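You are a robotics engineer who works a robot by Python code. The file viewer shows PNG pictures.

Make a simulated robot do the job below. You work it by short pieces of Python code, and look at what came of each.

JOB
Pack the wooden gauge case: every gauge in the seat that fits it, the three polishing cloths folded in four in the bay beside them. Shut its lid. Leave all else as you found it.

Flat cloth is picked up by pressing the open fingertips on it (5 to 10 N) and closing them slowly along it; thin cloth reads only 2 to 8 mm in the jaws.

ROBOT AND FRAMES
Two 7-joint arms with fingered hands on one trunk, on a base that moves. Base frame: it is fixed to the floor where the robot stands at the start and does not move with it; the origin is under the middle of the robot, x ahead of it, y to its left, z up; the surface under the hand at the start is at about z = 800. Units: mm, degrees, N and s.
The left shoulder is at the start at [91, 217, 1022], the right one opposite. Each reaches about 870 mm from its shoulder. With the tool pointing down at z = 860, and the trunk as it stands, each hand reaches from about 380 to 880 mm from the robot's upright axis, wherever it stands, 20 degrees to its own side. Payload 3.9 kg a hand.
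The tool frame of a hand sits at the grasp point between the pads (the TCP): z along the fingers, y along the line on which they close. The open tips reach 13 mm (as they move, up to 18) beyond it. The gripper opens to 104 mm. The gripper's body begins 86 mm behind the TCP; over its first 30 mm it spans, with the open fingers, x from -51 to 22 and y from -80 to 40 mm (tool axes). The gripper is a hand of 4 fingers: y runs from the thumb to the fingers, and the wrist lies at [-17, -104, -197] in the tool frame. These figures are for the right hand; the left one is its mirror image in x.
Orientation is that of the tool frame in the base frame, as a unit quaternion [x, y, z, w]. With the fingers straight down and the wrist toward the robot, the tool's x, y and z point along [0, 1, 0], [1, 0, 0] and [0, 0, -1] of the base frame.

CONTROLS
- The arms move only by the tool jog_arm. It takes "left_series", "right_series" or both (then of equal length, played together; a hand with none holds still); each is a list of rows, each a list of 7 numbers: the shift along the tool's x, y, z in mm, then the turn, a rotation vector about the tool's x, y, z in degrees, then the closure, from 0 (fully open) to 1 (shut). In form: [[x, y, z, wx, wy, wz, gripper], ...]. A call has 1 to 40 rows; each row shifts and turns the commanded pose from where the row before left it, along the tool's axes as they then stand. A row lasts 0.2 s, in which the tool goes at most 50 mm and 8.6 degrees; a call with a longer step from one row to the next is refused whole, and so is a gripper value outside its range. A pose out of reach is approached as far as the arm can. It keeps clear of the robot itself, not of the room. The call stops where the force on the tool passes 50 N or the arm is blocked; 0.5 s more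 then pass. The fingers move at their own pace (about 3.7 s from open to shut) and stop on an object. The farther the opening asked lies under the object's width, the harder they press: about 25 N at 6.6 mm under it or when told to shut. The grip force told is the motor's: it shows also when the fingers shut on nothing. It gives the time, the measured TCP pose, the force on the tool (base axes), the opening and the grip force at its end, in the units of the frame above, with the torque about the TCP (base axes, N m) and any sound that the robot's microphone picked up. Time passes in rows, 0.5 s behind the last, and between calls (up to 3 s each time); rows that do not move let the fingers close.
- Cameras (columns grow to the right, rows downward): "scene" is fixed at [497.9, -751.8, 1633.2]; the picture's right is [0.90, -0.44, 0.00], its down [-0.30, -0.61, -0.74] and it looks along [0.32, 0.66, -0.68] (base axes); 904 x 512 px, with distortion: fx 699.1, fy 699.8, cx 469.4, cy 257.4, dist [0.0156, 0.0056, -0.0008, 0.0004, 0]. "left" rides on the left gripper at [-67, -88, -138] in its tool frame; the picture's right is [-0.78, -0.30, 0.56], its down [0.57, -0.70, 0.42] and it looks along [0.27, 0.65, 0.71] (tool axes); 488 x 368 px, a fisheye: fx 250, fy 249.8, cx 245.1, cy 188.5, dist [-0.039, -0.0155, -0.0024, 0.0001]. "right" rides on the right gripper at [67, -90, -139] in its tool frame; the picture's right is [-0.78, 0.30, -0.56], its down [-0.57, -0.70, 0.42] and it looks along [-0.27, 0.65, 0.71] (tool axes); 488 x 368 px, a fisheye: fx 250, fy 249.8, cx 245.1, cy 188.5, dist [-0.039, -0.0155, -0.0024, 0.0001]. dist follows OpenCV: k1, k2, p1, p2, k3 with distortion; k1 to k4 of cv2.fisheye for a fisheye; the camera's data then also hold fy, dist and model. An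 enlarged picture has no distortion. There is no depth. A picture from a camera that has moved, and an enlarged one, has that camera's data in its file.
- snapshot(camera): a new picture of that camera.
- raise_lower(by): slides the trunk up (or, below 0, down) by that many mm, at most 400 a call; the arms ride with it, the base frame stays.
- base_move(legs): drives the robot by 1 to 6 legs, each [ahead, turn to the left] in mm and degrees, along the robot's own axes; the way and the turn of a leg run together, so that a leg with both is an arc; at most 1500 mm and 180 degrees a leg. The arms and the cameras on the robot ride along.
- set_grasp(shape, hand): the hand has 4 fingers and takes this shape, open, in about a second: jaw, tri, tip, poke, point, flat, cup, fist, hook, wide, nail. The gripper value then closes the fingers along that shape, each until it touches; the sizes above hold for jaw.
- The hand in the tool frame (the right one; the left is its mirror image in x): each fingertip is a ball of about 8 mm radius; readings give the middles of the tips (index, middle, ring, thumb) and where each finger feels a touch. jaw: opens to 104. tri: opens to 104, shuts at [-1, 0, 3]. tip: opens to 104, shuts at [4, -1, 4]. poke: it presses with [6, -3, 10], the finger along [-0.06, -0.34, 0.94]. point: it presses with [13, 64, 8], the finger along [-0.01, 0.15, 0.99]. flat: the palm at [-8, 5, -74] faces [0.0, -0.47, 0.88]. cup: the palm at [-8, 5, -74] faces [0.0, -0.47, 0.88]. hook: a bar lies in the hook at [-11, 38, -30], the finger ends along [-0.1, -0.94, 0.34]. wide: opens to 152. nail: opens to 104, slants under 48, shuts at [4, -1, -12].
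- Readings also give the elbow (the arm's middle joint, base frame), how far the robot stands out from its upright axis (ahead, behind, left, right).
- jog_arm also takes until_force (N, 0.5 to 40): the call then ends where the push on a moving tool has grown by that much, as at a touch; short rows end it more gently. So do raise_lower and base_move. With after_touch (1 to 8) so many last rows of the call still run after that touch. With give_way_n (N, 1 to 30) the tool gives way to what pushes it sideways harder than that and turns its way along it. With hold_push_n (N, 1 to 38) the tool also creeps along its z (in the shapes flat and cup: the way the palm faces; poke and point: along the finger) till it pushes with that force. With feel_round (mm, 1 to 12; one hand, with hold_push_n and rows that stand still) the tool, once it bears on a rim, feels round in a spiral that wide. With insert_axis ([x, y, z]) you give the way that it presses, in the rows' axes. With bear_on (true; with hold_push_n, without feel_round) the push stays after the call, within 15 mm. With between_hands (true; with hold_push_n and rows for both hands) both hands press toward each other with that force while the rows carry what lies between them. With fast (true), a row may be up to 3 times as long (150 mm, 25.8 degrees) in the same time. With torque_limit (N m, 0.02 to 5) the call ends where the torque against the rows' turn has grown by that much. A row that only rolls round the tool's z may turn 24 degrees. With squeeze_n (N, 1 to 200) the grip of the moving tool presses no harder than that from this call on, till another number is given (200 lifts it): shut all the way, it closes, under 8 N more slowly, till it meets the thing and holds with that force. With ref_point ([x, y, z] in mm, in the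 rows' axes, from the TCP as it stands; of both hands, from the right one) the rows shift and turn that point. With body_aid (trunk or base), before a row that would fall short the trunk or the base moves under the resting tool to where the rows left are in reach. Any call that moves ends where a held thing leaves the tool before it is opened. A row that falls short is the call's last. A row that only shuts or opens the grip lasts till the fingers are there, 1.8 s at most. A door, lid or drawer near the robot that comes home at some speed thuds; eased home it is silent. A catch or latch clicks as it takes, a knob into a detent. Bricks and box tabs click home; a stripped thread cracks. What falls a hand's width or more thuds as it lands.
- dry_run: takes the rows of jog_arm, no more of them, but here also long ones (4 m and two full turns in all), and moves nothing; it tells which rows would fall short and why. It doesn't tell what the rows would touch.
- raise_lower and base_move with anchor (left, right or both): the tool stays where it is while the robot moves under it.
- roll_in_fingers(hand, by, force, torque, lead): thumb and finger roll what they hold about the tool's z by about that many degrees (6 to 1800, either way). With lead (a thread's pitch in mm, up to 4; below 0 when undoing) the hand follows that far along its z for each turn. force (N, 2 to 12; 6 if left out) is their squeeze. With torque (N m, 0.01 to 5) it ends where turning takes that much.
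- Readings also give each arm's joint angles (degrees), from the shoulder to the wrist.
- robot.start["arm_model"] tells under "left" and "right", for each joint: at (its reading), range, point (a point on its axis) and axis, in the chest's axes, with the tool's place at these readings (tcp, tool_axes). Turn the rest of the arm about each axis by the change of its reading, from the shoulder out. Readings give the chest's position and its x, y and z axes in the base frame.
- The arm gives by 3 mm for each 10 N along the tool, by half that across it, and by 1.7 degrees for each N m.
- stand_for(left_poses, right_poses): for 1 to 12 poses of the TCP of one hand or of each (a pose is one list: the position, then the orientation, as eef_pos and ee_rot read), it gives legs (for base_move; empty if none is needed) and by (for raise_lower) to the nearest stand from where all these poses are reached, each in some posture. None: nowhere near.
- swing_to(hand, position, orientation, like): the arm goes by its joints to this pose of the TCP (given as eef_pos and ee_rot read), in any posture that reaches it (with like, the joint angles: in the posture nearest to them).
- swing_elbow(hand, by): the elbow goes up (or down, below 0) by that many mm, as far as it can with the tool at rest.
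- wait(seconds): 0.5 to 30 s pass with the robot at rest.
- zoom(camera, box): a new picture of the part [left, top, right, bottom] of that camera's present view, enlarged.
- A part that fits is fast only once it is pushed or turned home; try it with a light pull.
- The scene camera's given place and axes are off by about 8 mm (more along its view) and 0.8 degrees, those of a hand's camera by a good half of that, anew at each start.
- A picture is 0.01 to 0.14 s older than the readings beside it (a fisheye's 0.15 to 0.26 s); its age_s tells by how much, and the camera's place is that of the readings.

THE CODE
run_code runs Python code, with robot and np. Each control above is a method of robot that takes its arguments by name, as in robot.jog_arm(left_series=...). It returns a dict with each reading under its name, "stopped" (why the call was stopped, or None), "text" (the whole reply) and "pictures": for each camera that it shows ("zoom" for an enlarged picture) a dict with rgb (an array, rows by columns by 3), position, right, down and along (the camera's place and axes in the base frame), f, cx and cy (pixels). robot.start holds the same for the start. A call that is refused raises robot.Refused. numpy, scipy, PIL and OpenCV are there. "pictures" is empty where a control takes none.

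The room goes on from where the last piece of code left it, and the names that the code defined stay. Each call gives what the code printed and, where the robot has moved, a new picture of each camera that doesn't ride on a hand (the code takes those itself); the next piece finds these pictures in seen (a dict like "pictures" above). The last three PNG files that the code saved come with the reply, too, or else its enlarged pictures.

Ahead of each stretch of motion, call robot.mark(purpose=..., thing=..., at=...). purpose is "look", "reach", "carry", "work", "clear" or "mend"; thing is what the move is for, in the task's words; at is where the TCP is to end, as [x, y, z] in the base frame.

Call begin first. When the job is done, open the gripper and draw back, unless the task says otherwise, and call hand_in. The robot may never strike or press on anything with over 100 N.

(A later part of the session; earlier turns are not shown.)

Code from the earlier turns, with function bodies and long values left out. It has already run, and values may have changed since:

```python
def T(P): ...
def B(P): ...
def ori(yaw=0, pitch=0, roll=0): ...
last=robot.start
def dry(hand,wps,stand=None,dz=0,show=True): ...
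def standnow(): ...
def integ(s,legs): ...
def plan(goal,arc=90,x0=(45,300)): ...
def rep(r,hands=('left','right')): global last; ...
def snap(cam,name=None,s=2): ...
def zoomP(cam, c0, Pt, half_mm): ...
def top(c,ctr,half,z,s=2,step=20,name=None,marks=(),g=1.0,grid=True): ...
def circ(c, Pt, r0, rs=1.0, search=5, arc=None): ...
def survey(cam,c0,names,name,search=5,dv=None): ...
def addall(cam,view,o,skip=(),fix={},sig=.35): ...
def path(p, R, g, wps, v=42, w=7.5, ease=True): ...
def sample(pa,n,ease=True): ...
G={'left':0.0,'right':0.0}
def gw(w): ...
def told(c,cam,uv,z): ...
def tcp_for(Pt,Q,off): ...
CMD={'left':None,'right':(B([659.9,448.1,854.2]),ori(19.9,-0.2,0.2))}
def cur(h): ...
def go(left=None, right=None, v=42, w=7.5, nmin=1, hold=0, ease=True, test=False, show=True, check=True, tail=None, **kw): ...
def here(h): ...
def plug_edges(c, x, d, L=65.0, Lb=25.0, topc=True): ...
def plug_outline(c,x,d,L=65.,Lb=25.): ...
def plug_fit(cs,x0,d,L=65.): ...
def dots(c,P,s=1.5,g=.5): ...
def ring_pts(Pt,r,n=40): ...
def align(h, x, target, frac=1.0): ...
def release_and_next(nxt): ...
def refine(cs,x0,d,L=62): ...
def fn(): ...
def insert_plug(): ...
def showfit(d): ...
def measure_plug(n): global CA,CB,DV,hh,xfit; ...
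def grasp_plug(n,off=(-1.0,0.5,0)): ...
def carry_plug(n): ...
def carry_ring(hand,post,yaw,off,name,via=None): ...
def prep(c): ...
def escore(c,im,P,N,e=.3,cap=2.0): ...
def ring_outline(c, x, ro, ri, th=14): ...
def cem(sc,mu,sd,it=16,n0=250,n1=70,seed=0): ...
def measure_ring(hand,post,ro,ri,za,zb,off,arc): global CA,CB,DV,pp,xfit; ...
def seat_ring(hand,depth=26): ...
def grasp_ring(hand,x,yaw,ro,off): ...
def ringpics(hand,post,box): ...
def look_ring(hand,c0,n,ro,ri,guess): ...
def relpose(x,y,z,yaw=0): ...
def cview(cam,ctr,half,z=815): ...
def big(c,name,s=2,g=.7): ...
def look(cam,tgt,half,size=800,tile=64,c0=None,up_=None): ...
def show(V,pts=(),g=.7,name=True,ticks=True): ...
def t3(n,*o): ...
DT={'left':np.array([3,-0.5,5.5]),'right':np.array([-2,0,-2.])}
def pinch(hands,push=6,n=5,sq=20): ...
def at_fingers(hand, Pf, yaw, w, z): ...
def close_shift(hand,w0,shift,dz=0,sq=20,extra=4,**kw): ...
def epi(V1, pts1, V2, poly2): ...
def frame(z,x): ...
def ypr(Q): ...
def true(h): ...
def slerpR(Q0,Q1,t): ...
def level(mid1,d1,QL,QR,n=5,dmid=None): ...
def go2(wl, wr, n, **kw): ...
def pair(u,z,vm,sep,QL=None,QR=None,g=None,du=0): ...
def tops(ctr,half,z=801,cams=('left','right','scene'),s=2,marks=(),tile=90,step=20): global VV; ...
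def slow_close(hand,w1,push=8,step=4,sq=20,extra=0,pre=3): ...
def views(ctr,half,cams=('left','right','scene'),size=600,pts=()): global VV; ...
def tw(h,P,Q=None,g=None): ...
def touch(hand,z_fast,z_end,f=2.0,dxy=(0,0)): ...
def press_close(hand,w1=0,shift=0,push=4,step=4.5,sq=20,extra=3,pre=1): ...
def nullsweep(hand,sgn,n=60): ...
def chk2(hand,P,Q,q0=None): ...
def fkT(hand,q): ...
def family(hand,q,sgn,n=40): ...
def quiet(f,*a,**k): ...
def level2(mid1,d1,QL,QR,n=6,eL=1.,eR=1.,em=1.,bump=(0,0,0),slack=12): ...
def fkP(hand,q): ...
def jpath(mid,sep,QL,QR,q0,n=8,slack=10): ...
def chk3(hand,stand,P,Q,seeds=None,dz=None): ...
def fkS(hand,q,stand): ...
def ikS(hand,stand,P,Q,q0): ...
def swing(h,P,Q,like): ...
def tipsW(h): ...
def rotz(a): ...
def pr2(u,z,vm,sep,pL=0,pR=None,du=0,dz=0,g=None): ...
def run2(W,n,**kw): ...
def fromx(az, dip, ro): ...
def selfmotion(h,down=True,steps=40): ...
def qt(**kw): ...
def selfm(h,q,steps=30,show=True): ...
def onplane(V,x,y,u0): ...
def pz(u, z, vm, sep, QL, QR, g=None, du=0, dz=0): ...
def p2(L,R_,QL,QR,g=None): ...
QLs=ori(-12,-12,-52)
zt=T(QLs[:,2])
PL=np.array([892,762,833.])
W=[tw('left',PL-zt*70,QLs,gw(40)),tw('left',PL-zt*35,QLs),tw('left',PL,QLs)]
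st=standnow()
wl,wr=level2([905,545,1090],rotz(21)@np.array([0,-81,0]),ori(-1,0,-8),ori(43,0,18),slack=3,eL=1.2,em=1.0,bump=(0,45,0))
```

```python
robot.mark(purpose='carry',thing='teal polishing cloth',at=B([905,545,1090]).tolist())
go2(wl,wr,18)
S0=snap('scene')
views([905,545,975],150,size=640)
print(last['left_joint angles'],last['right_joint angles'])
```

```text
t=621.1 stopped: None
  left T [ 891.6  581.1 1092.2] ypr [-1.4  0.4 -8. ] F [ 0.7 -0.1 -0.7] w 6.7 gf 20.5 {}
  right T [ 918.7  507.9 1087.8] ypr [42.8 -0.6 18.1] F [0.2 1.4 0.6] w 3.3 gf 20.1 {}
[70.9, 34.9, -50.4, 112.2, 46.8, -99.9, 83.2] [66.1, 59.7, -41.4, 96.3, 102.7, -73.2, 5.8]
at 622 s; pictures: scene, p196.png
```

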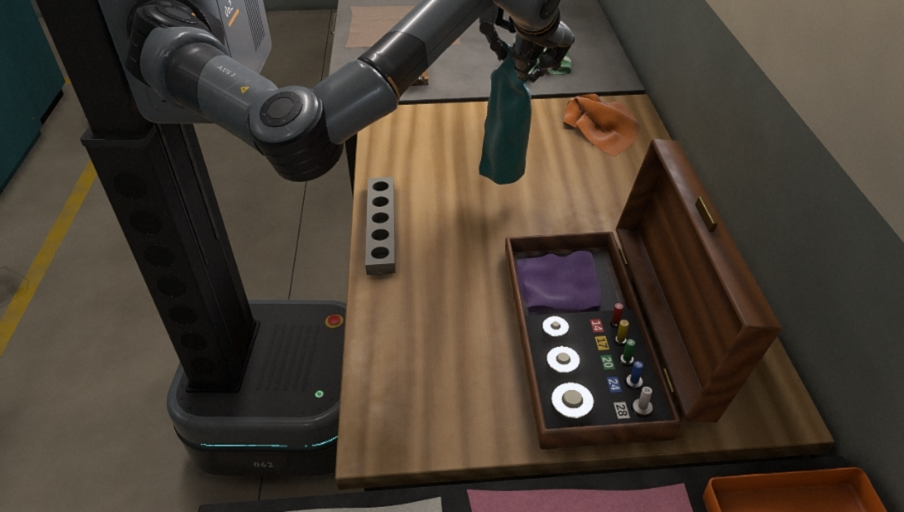

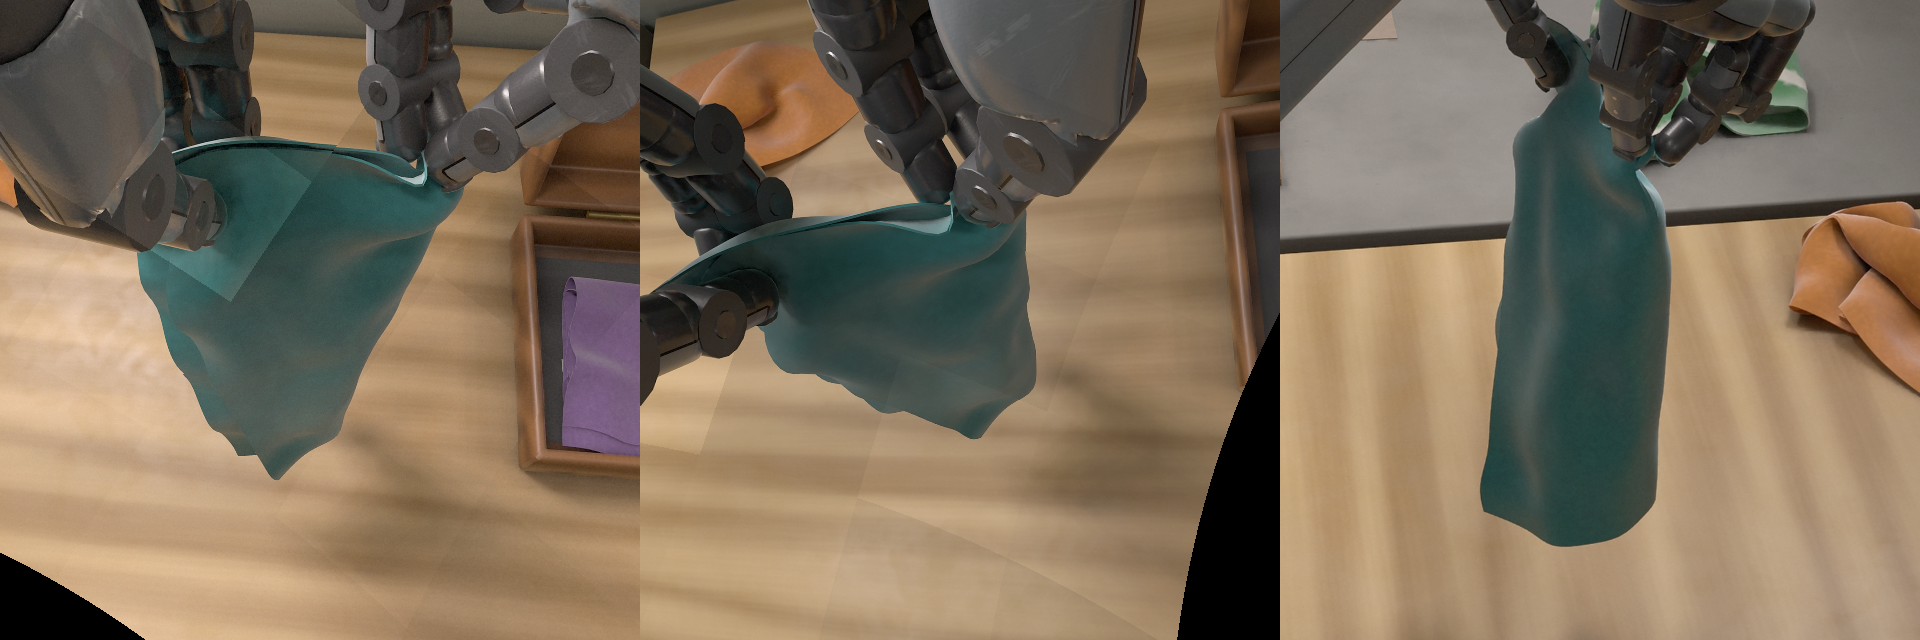

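```python
robot.mark(purpose='carry',thing='teal polishing cloth',at=B([885,320,1090]).tolist())
r=robot.base_move(legs=[[72,-21]]);CMD['left']=CMD['right']=None;rep(r);print(standnow())
r=robot.wait(seconds=1.5);rep(r)
S0=snap('scene')
m=(true('left')+true('right'))/2;print(m,true('left')-true('right'))
views([m[0],m[1],960],150,size=640)
```

```text
t=624.3 stopped: None
  left T [ 893.4  369.5 1092.9] ypr [-22.    0.3  -7.7] F [ 0.4 -0.3 -0.5] w 6.7 gf 20.0 {}
  right T [ 891.9  291.7 1088.1] ypr [22.2 -0.6 18.1] F [0.7 1.6 0.5] w 3.3 gf 20.0 {}
[398.8 652.3 -26.5]
t=625.8 stopped: None
  left T [ 893.1  368.8 1092.9] ypr [-22.1   0.2  -7.7] F [ 0.9 -0.5 -0.7] w 6.7 gf 20.2 {'left_mean force': [0.33, -0.6, -0.42]}
  right T [ 891.9  291.4 1087.6] ypr [22.1 -0.6 18.2] F [0.3 1.3 0.3] w 3.3 gf 20.2 {'right_mean force': [0.96, 1.13, 0.4]}
[ 892.   330.4 1089.8] [-3.8 77.9  0.3]
at 627 s; pictures: scene, p197.png
```

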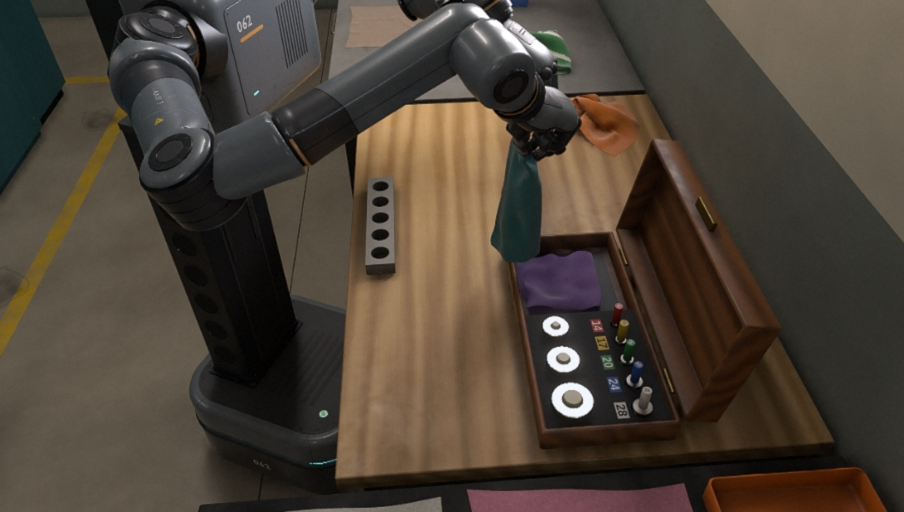

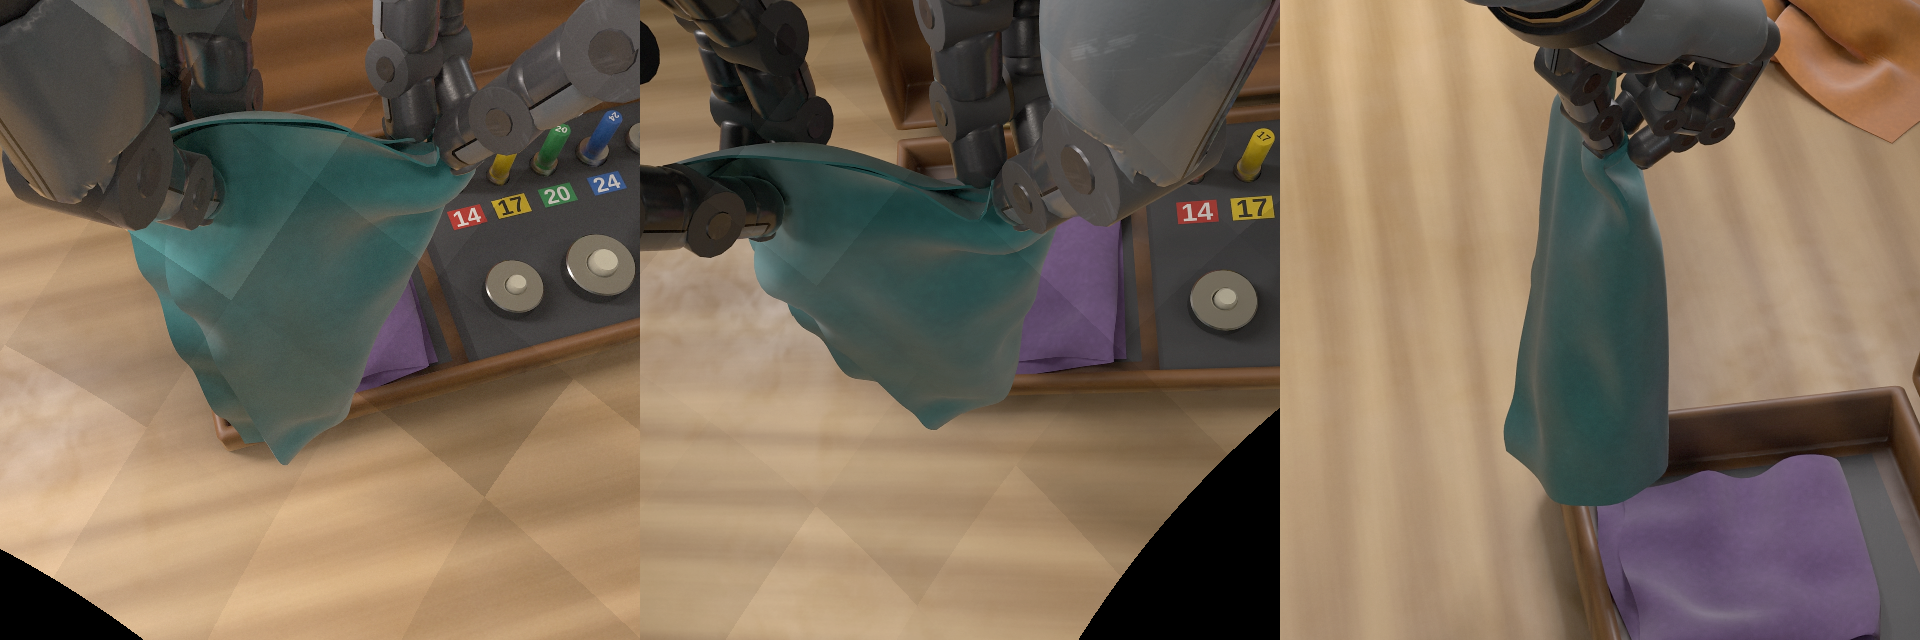

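```python
t3('ridge tip',(VV['left'],285,463),(VV['right'],293,428),(VV['scene'],225,450))
t3('crease bottom',(VV['left'],348,415),(VV['right'],365,398))
views([885,335,870],85,size=640)
```

```text
ridge tip [850.9 364.  856.5] [1.2 2.4 1.6]
crease bottom [868.6 319.8 860. ] [1.2 1.2]
at 629 s; pictures: p198.png
```

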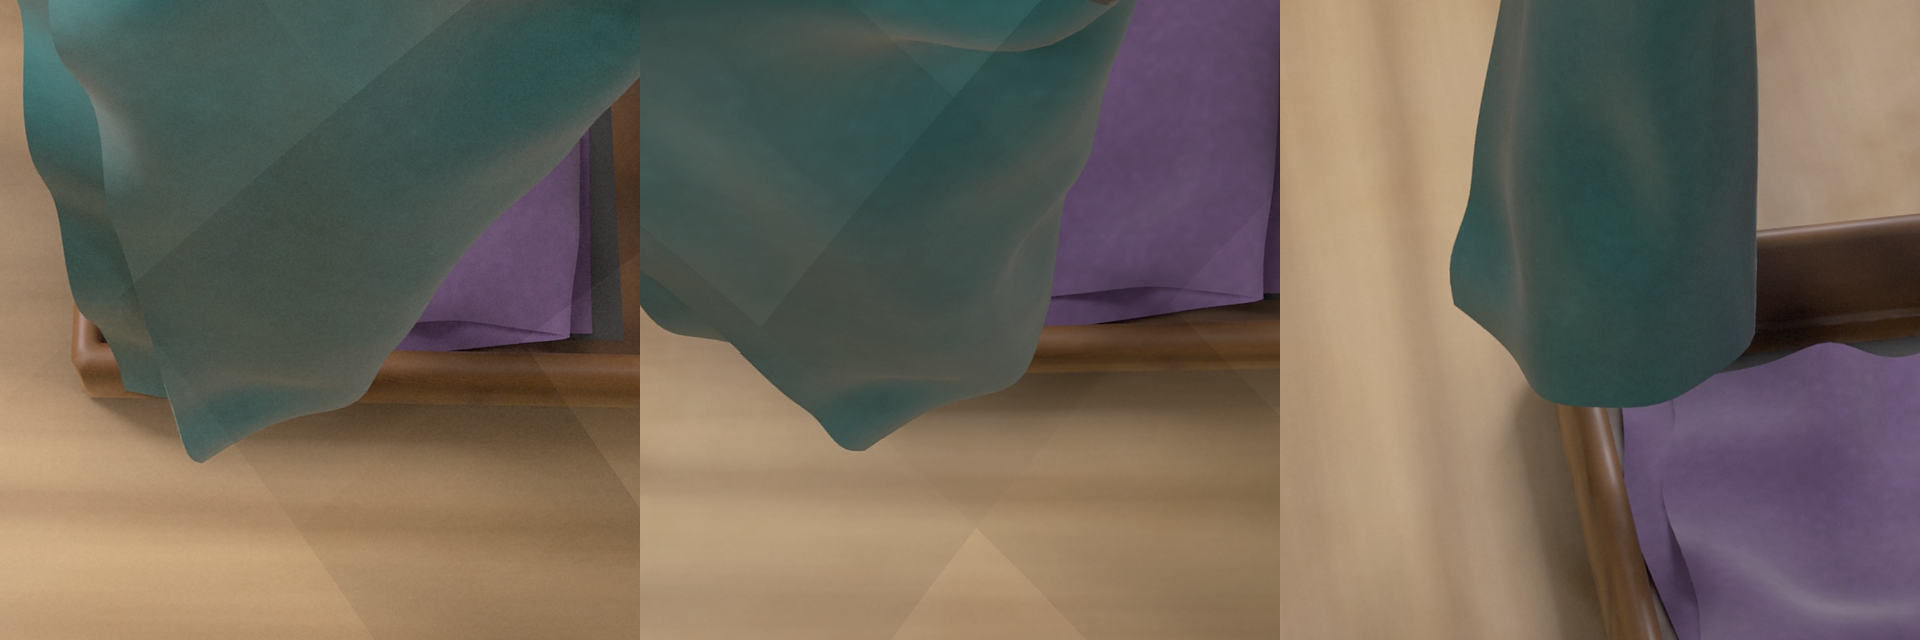

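```python
vm=293;sp=81
W=[pr2(862,1086,312,sp,0,dz=2),pr2(846,1066,vm+2,sp,0,dz=2),pr2(856,1047,vm,sp,0,dz=2),pr2(905,1037,vm,sp,3,dz=2),pr2(955,1020,vm,sp,8,dz=2),pr2(995,1000,vm,sp,13,dz=2)]
print(run2(W+[pr2(1034,980,vm,sp,17,dz=2),pr2(1044,972,vm,sp,17,dz=2),pr2(1044,935,vm,sp,17,dz=2),pr2(1012,915,vm,sp,15,dz=2),pr2(975,888,vm,sp,10,dz=2),pr2(935,850,vm,sp,3,dz=2)],36,test=True))
robot.mark(purpose='work',thing='teal polishing cloth',at=B([995,293,1000]).tolist())
run2(W,22)
S0=snap('scene')
views([920,310,880],110,size=640)
```

```text
['every row is in reach']
True
t=633.7 stopped: None
  left T [ 998.8  332.6 1003.5] ypr [-22.4  12.   -2.8] F [ 0.6 -0.4 -0.1] w 6.7 gf 19.9 {}
  right T [992.4 251.6 997.3] ypr [22.4 11.9 12.9] F [-0.1  1.6  0.4] w 3.3 gf 19.6 {}
at 635 s; pictures: scene, p199.png
```

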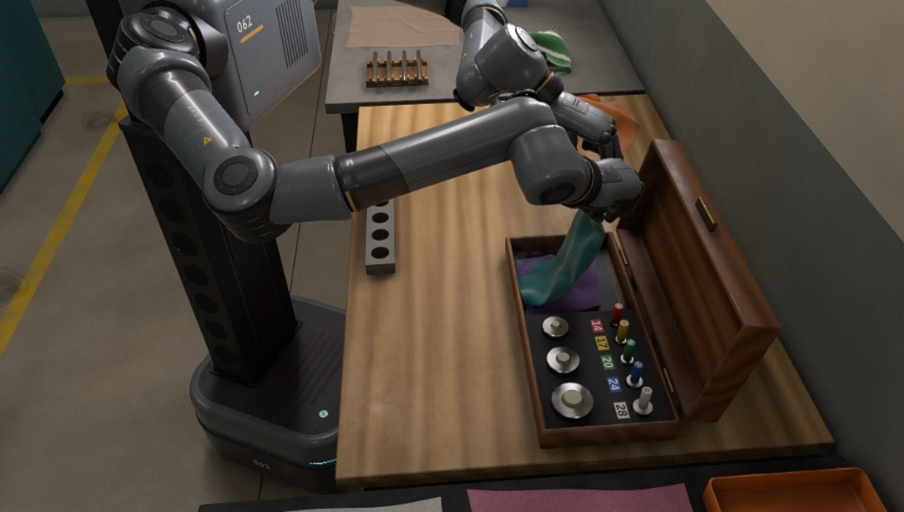

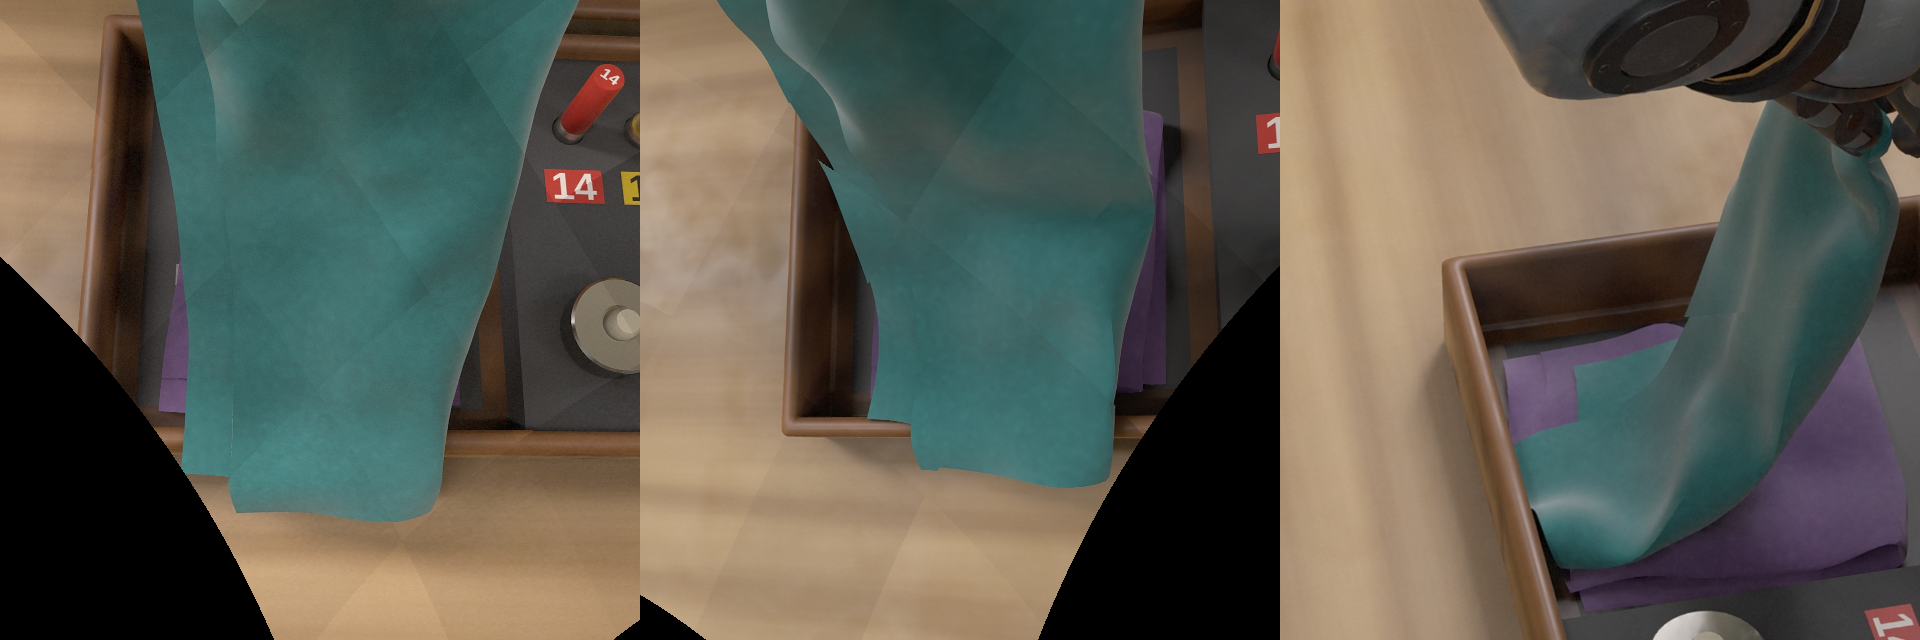

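```python
S0=snap('scene')
views([930,310,850],100,size=640)
tops([965,310],105,z=822,s=3)
```

```text
at 637 s; pictures: p200.png, p201.png
```

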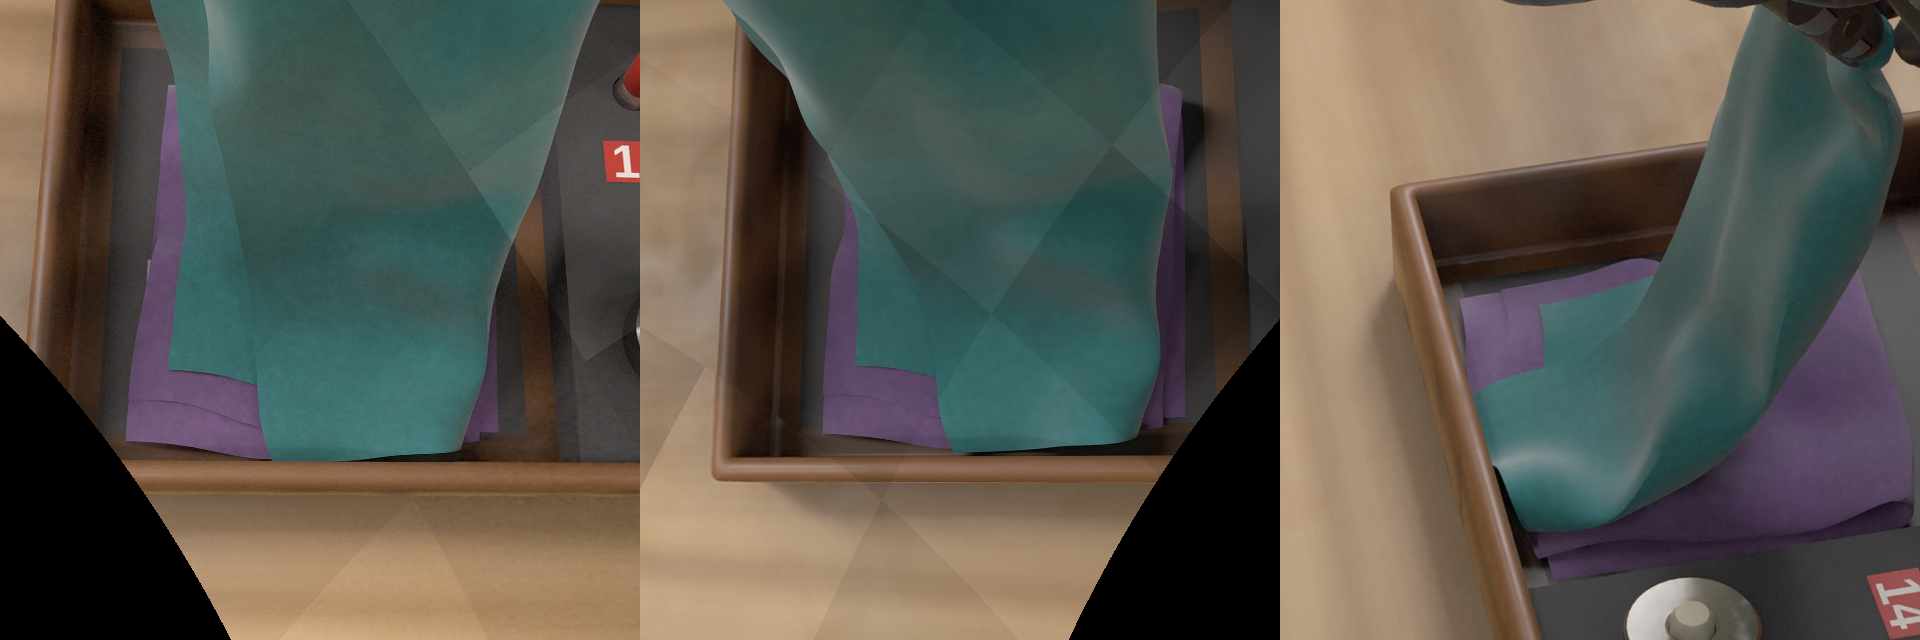

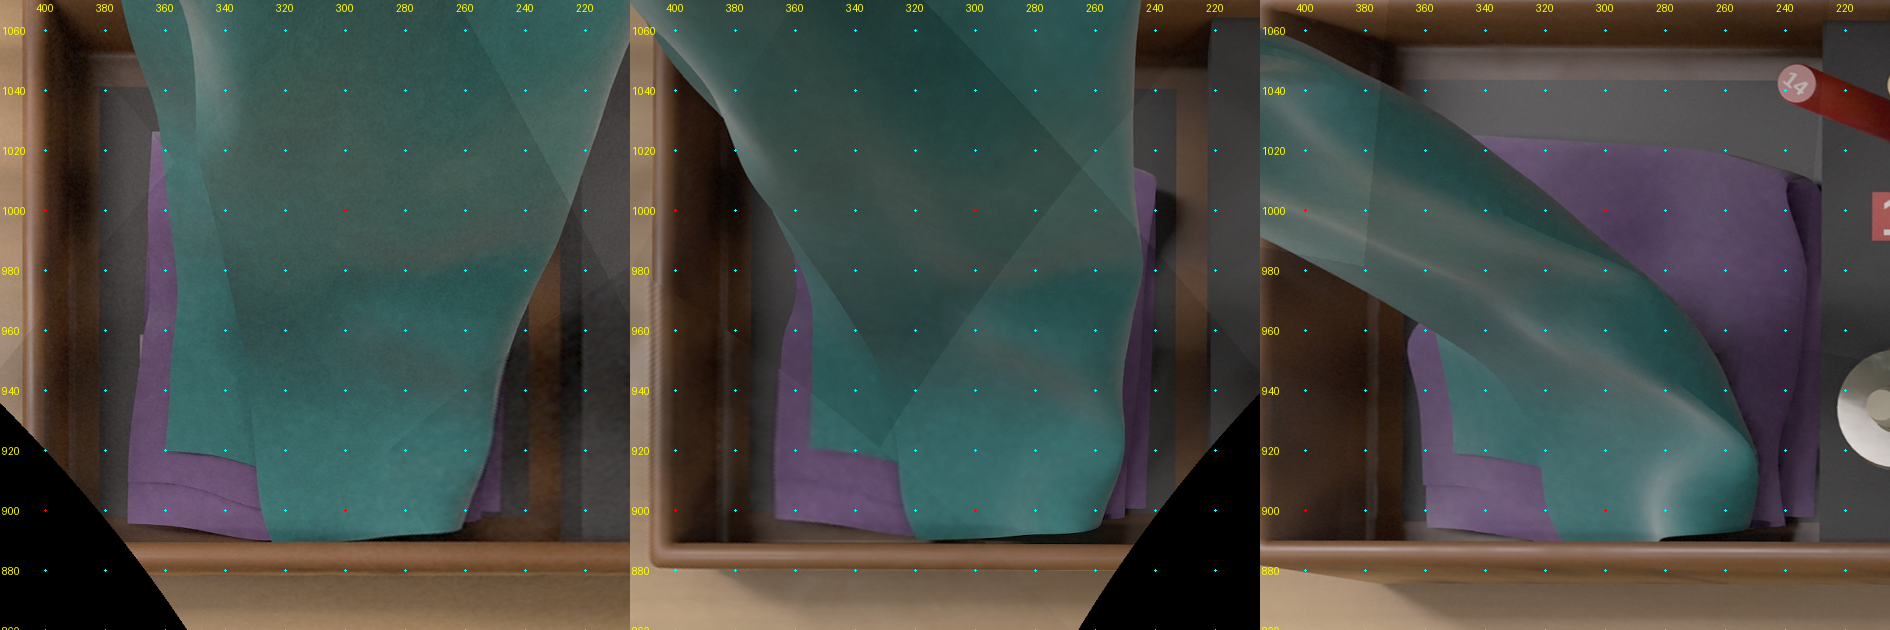

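```python
views([900,305,828],55,size=900,cams=('left','right'))
views([915,290,835],60,size=900,cams=('scene',))
views([985,320,960],80,size=640)
print(T(VV['left']['position']),T(VV['right']['position']))
```

```text
[ 854.6  324.6 1125.4] [ 878.7  241.6 1127.7]
at 637 s; pictures: p202.png, p203.png, p204.png
```

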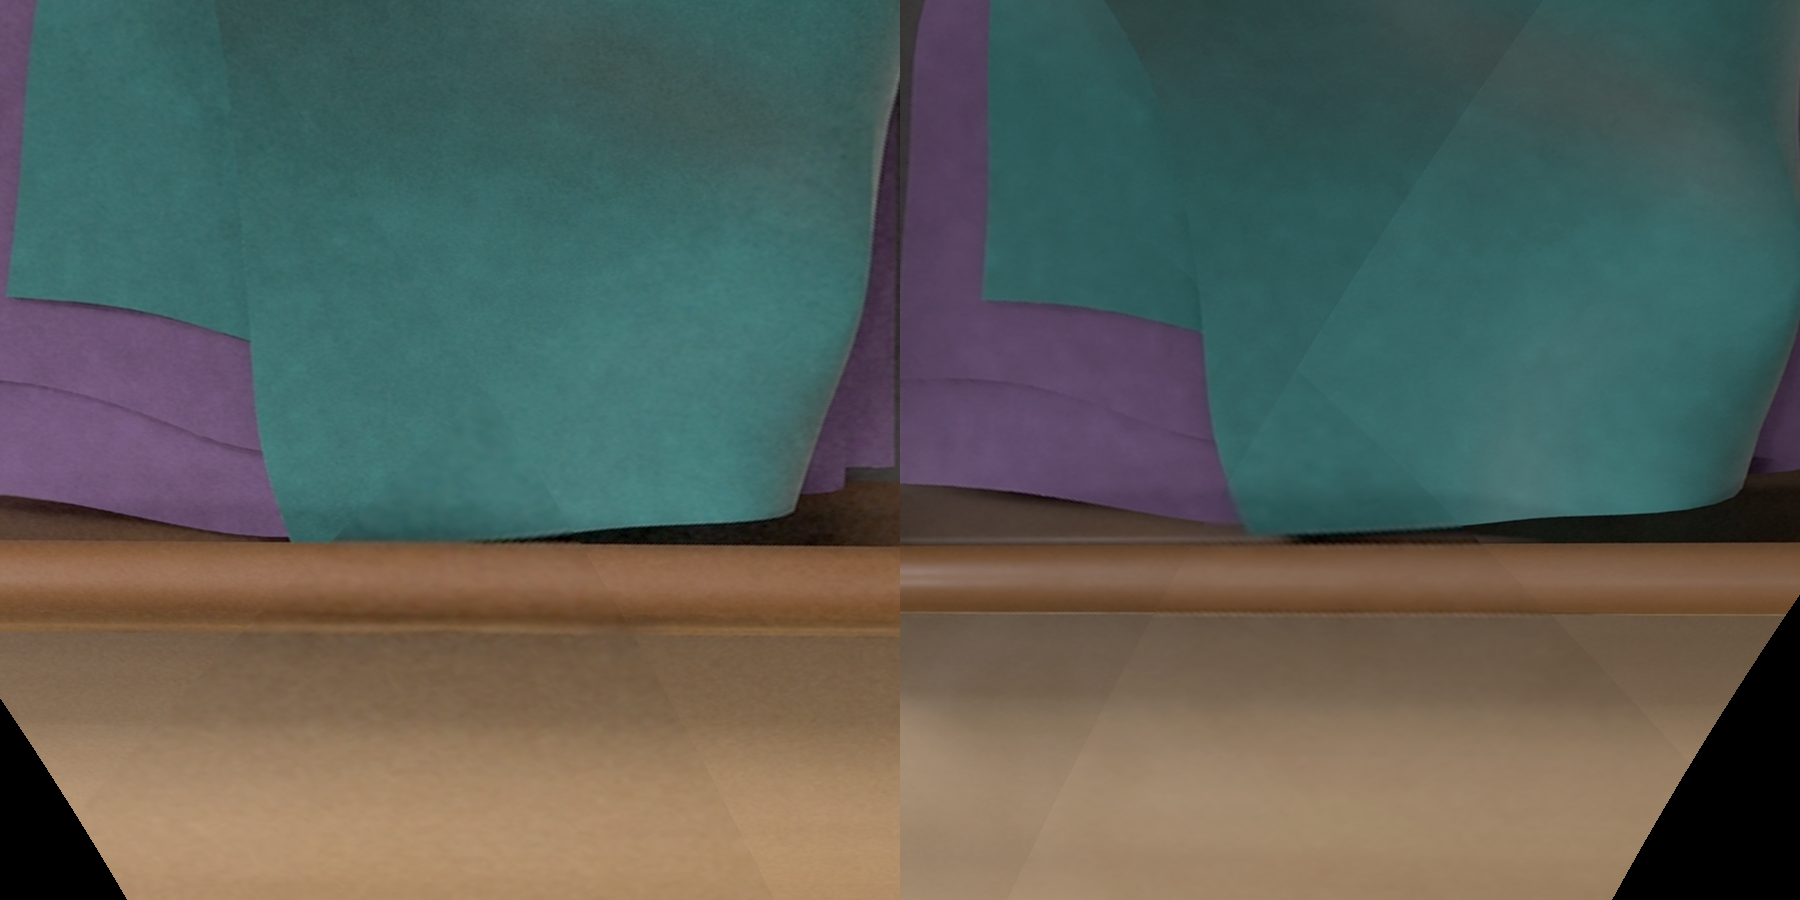

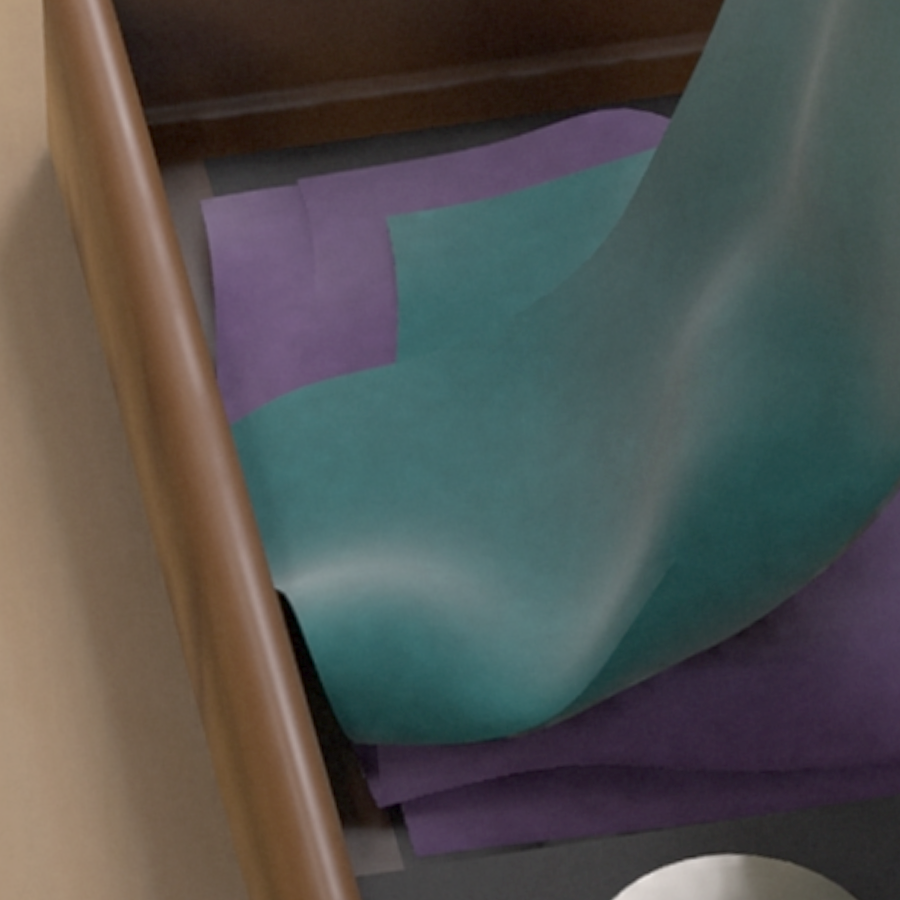

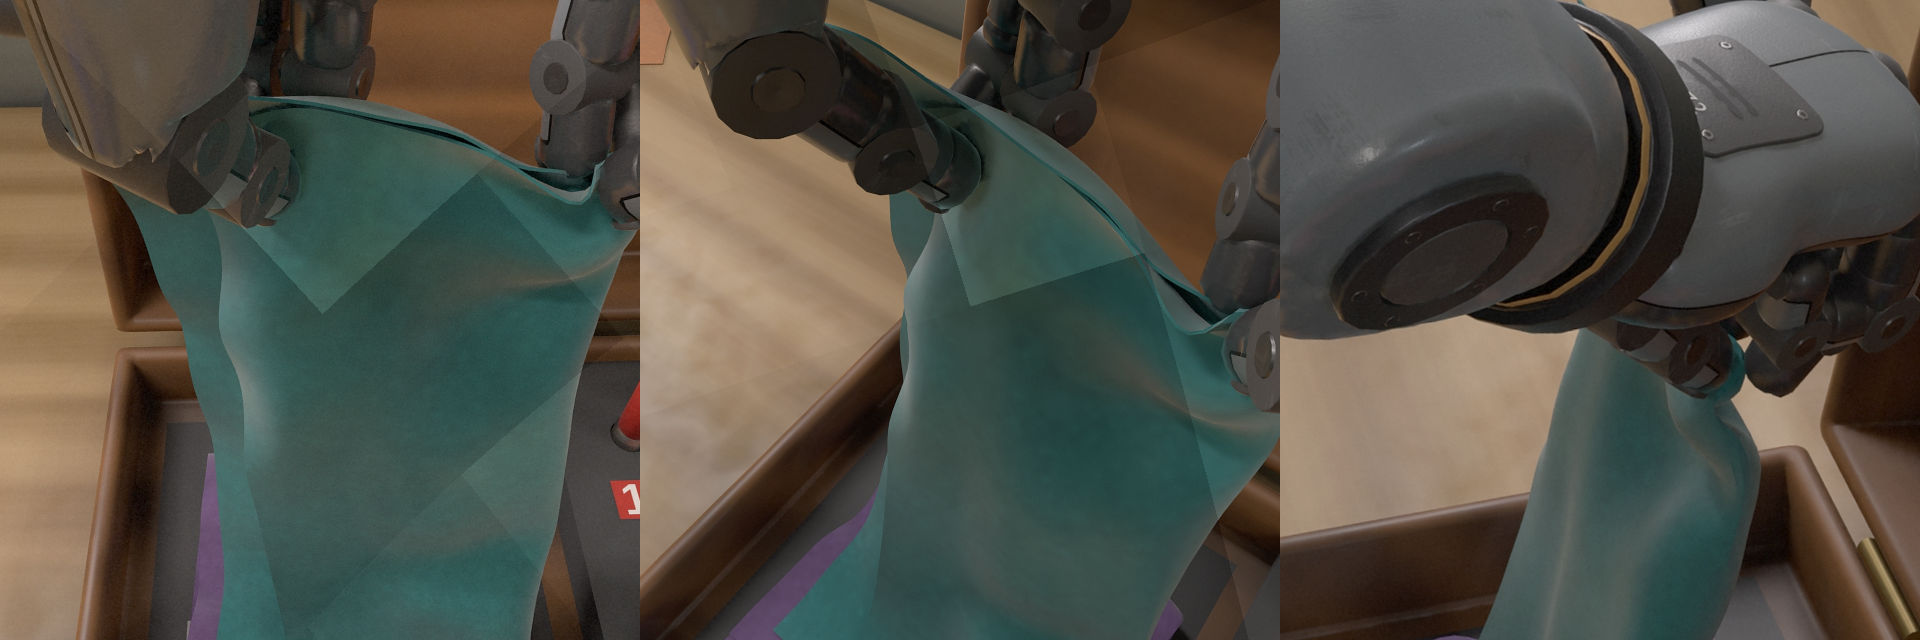

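```python
print(last['left_joint angles'],last['right_joint angles'])
W0=[pr2(955,1050,305,81,6,dz=2),pr2(915,1092,325,81,0,dz=2)]
wl=[w[0] for w in W0];wr=[w[1] for w in W0]
QL0=ori(-22,0,-8);QR0=ori(22,0,18);QL1=ori(-28,-6,-52);QR1=ori(2,0,0)
m0=np.array([915,325,1092.]);m1=np.array([885,360,1078.]);d0=np.array([0,-81,-2.]);d1=np.array([6,-22,78.])
for k in range(1,6):
    t=k/5;d=(1-t)*d0+t*d1;d*=80/np.linalg.norm(d);m=(1-t)*m0+t*m1
    wl.append((m-d/2+DT['left'],slerpR(QL0,QL1,1-(1-t)**1.2),None));wr.append((m+d/2+DT['right'],slerpR(QR0,QR1,t),None))
for a,b in zip(wl,wr): print(a[0].round(),b[0].round())
print(go2(wl,wr,22,test=True))
print(chk3('left',standnow(),wl[-1][0]-DT['left'],QL1,seeds=[last['left_joint angles'],[14,51,-25,105,81,-47,38]]))
```

```text
[69.1, 32.6, -64.5, 94.0, 28.4, -79.2, 79.3] [62.5, 45.6, -43.5, 75.0, 96.1, -58.2, -15.8]
[ 958.  345. 1054.] [ 953.  264. 1047.]
[ 918.  365. 1096.] [ 913.  284. 1089.]
[ 911.  371. 1084.] [ 908.  293. 1095.]
[ 905.  374. 1071.] [ 902.  304. 1103.]
[ 898.  374. 1058.] [ 897.  318. 1110.]
[ 891.  372. 1049.] [ 892.  334. 1114.]
[ 885.  370. 1043.] [ 886.  349. 1114.]
['every row is in reach']
True
[ 35  35 -31 121  46 -65  82] e0 m23 el[792 854 991] | [ 35  35 -31 121  46 -65  82] e0 m23 el[792 854 991]
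at 637 s; pictures: scene
```

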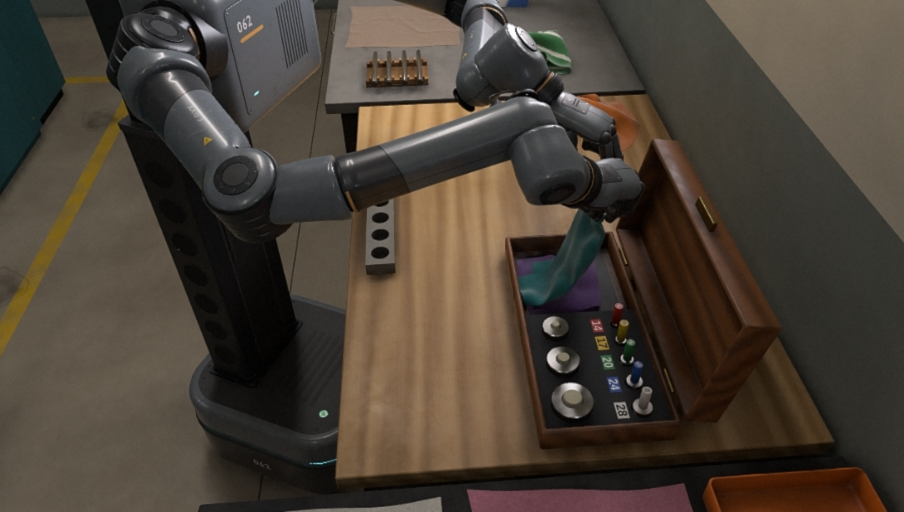

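```python
robot.mark(purpose='mend',thing='teal polishing cloth',at=B([888,349,1116]).tolist())
go2(wl,wr,22)
r=robot.wait(seconds=1.5);rep(r)
S0=snap('scene')
views([885,350,1000],150,size=640)
views([885,370,1050],70,size=640)
print(last['left_joint angles'],last['right_joint angles'])
```

```text
t=642.2 stopped: None
  left T [ 885.2  370.6 1042.5] ypr [-28.   -6.  -52.2] F [ 0.5  0.1 -0.7] w 6.3 gf 19.5 {}
  right T [ 886.2  348.4 1114.6] ypr [ 2.2  0.2 -0.1] F [-0.   0.6  0.3] w 3.3 gf 20.2 {}
t=643.7 stopped: None
  left T [ 885.3  370.5 1042.4] ypr [-28.   -6.  -52.1] F [ 0.5  0.3 -0.9] w 6.3 gf 19.8 {'left_mean force': [0.59, 0.05, -0.84]}
  right T [ 886.3  348.2 1114.6] ypr [ 2.3  0.1 -0.1] F [-0.   0.6  0.3] w 3.3 gf 19.9 {'right_mean force': [0.17, 0.52, 0.34]}
[37.1, 39.9, -35.0, 121.8, 48.2, -60.8, 85.1] [75.2, 61.6, -52.1, 117.9, 73.2, -75.8, 44.7]
at 644 s; pictures: scene, p205.png, p206.png
```

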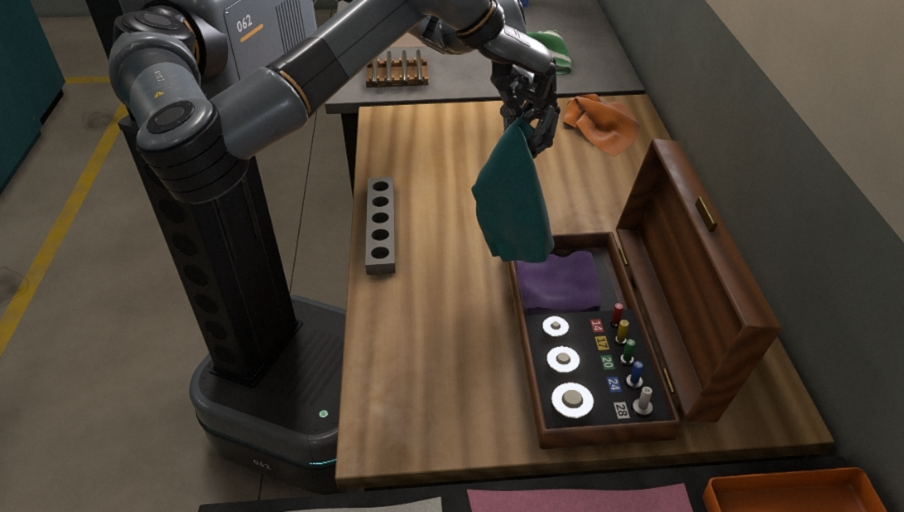

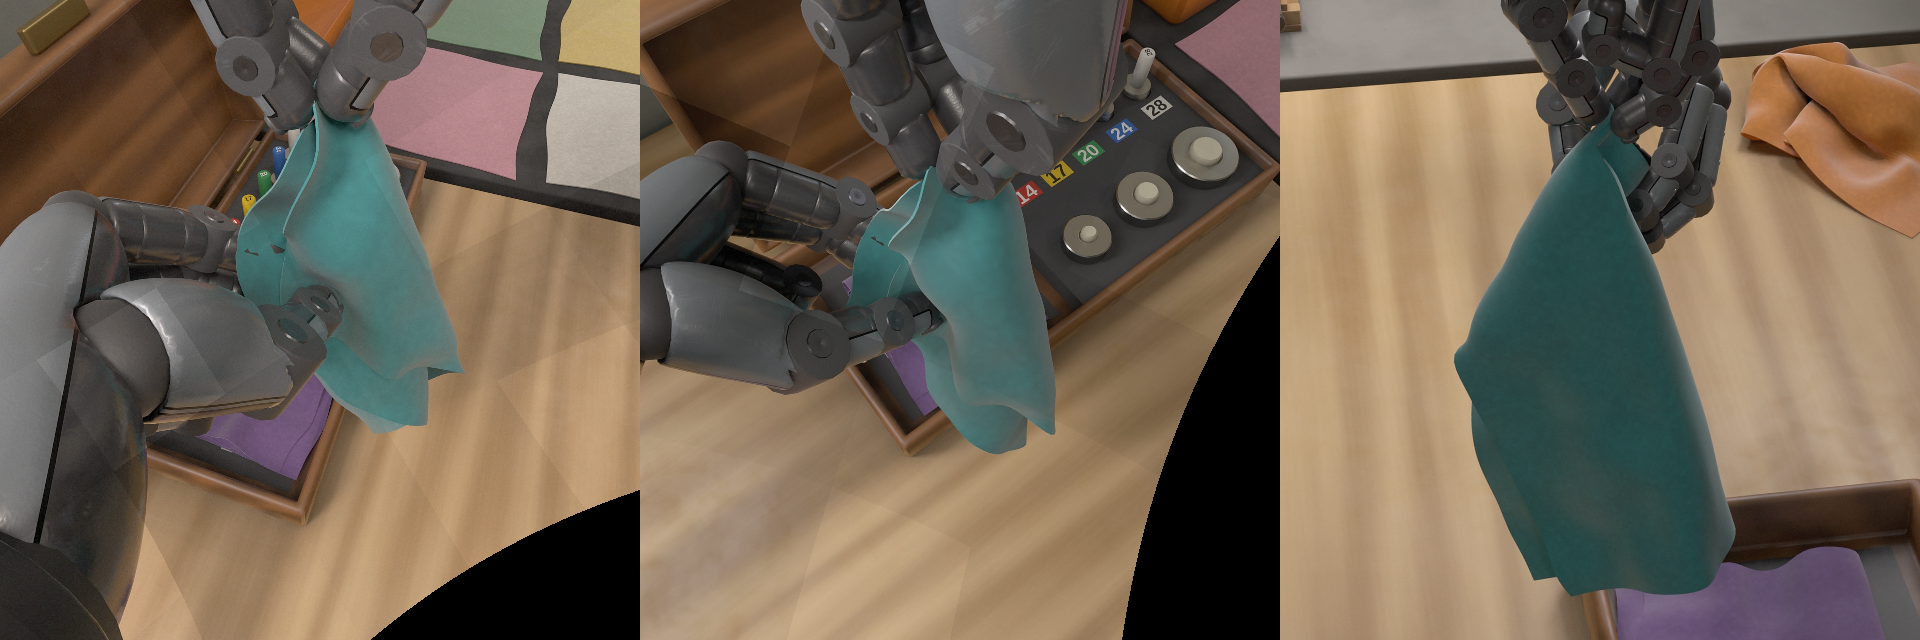

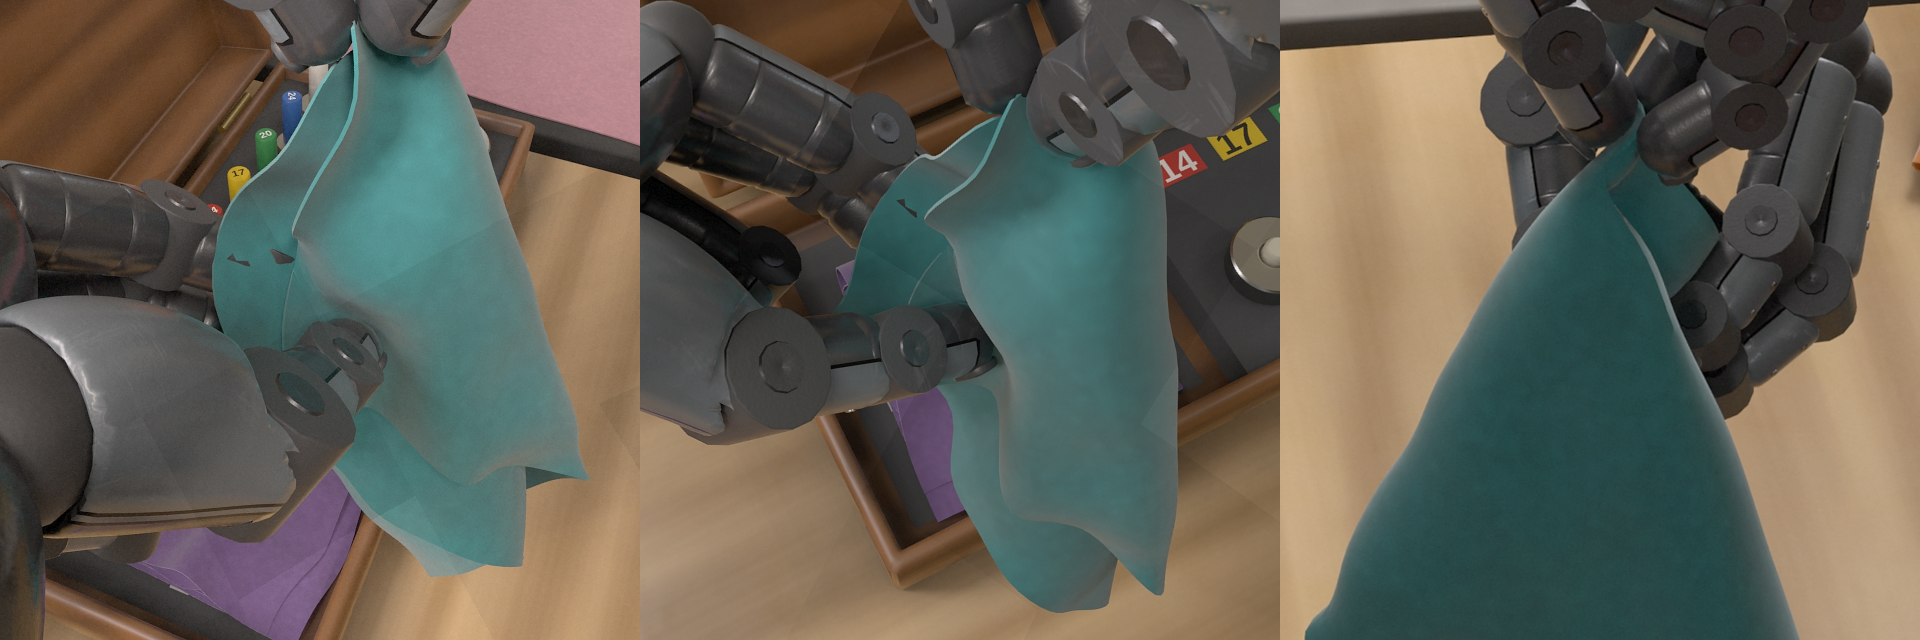

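```python
rows=[[0]*6+[gw(20)]]*2+[[0]*6+[gw(40)]]*4
r=robot.jog_arm(left_series=rows);G['left']=gw(40);rep(r)
r=robot.wait(seconds=2);rep(r)
S0=snap('scene')
views([885,350,1000],150,size=640)
views([885,365,1040],80,size=640)
```

```text
t=646.2 stopped: None
  left T [ 885.3  370.5 1042.4] ypr [-28.   -6.  -52.1] F [ 0.7  0.2 -0.8] w 38.5 gf 0.0 {'left_mean force': [0.56, 0.04, -0.8]}
  right T [ 886.4  348.2 1114.6] ypr [ 2.3  0.1 -0.1] F [-0.   0.6  0.4] w 3.3 gf 19.9 {'right_mean force': [0.18, 0.54, 0.3]}
t=648.2 stopped: None
  left T [ 885.3  370.5 1042.4] ypr [-28.   -6.  -52.1] F [ 0.5  0.4 -0.6] w 38.5 gf 0.1 {'left_mean force': [0.52, 0.06, -0.77]}
  right T [ 886.4  348.2 1114.6] ypr [ 2.3  0.1 -0.1] F [-0.1  0.6  0.3] w 3.3 gf 20.0 {'right_mean force': [0.18, 0.55, 0.29]}
at 648 s; pictures: scene, p207.png, p208.png
```

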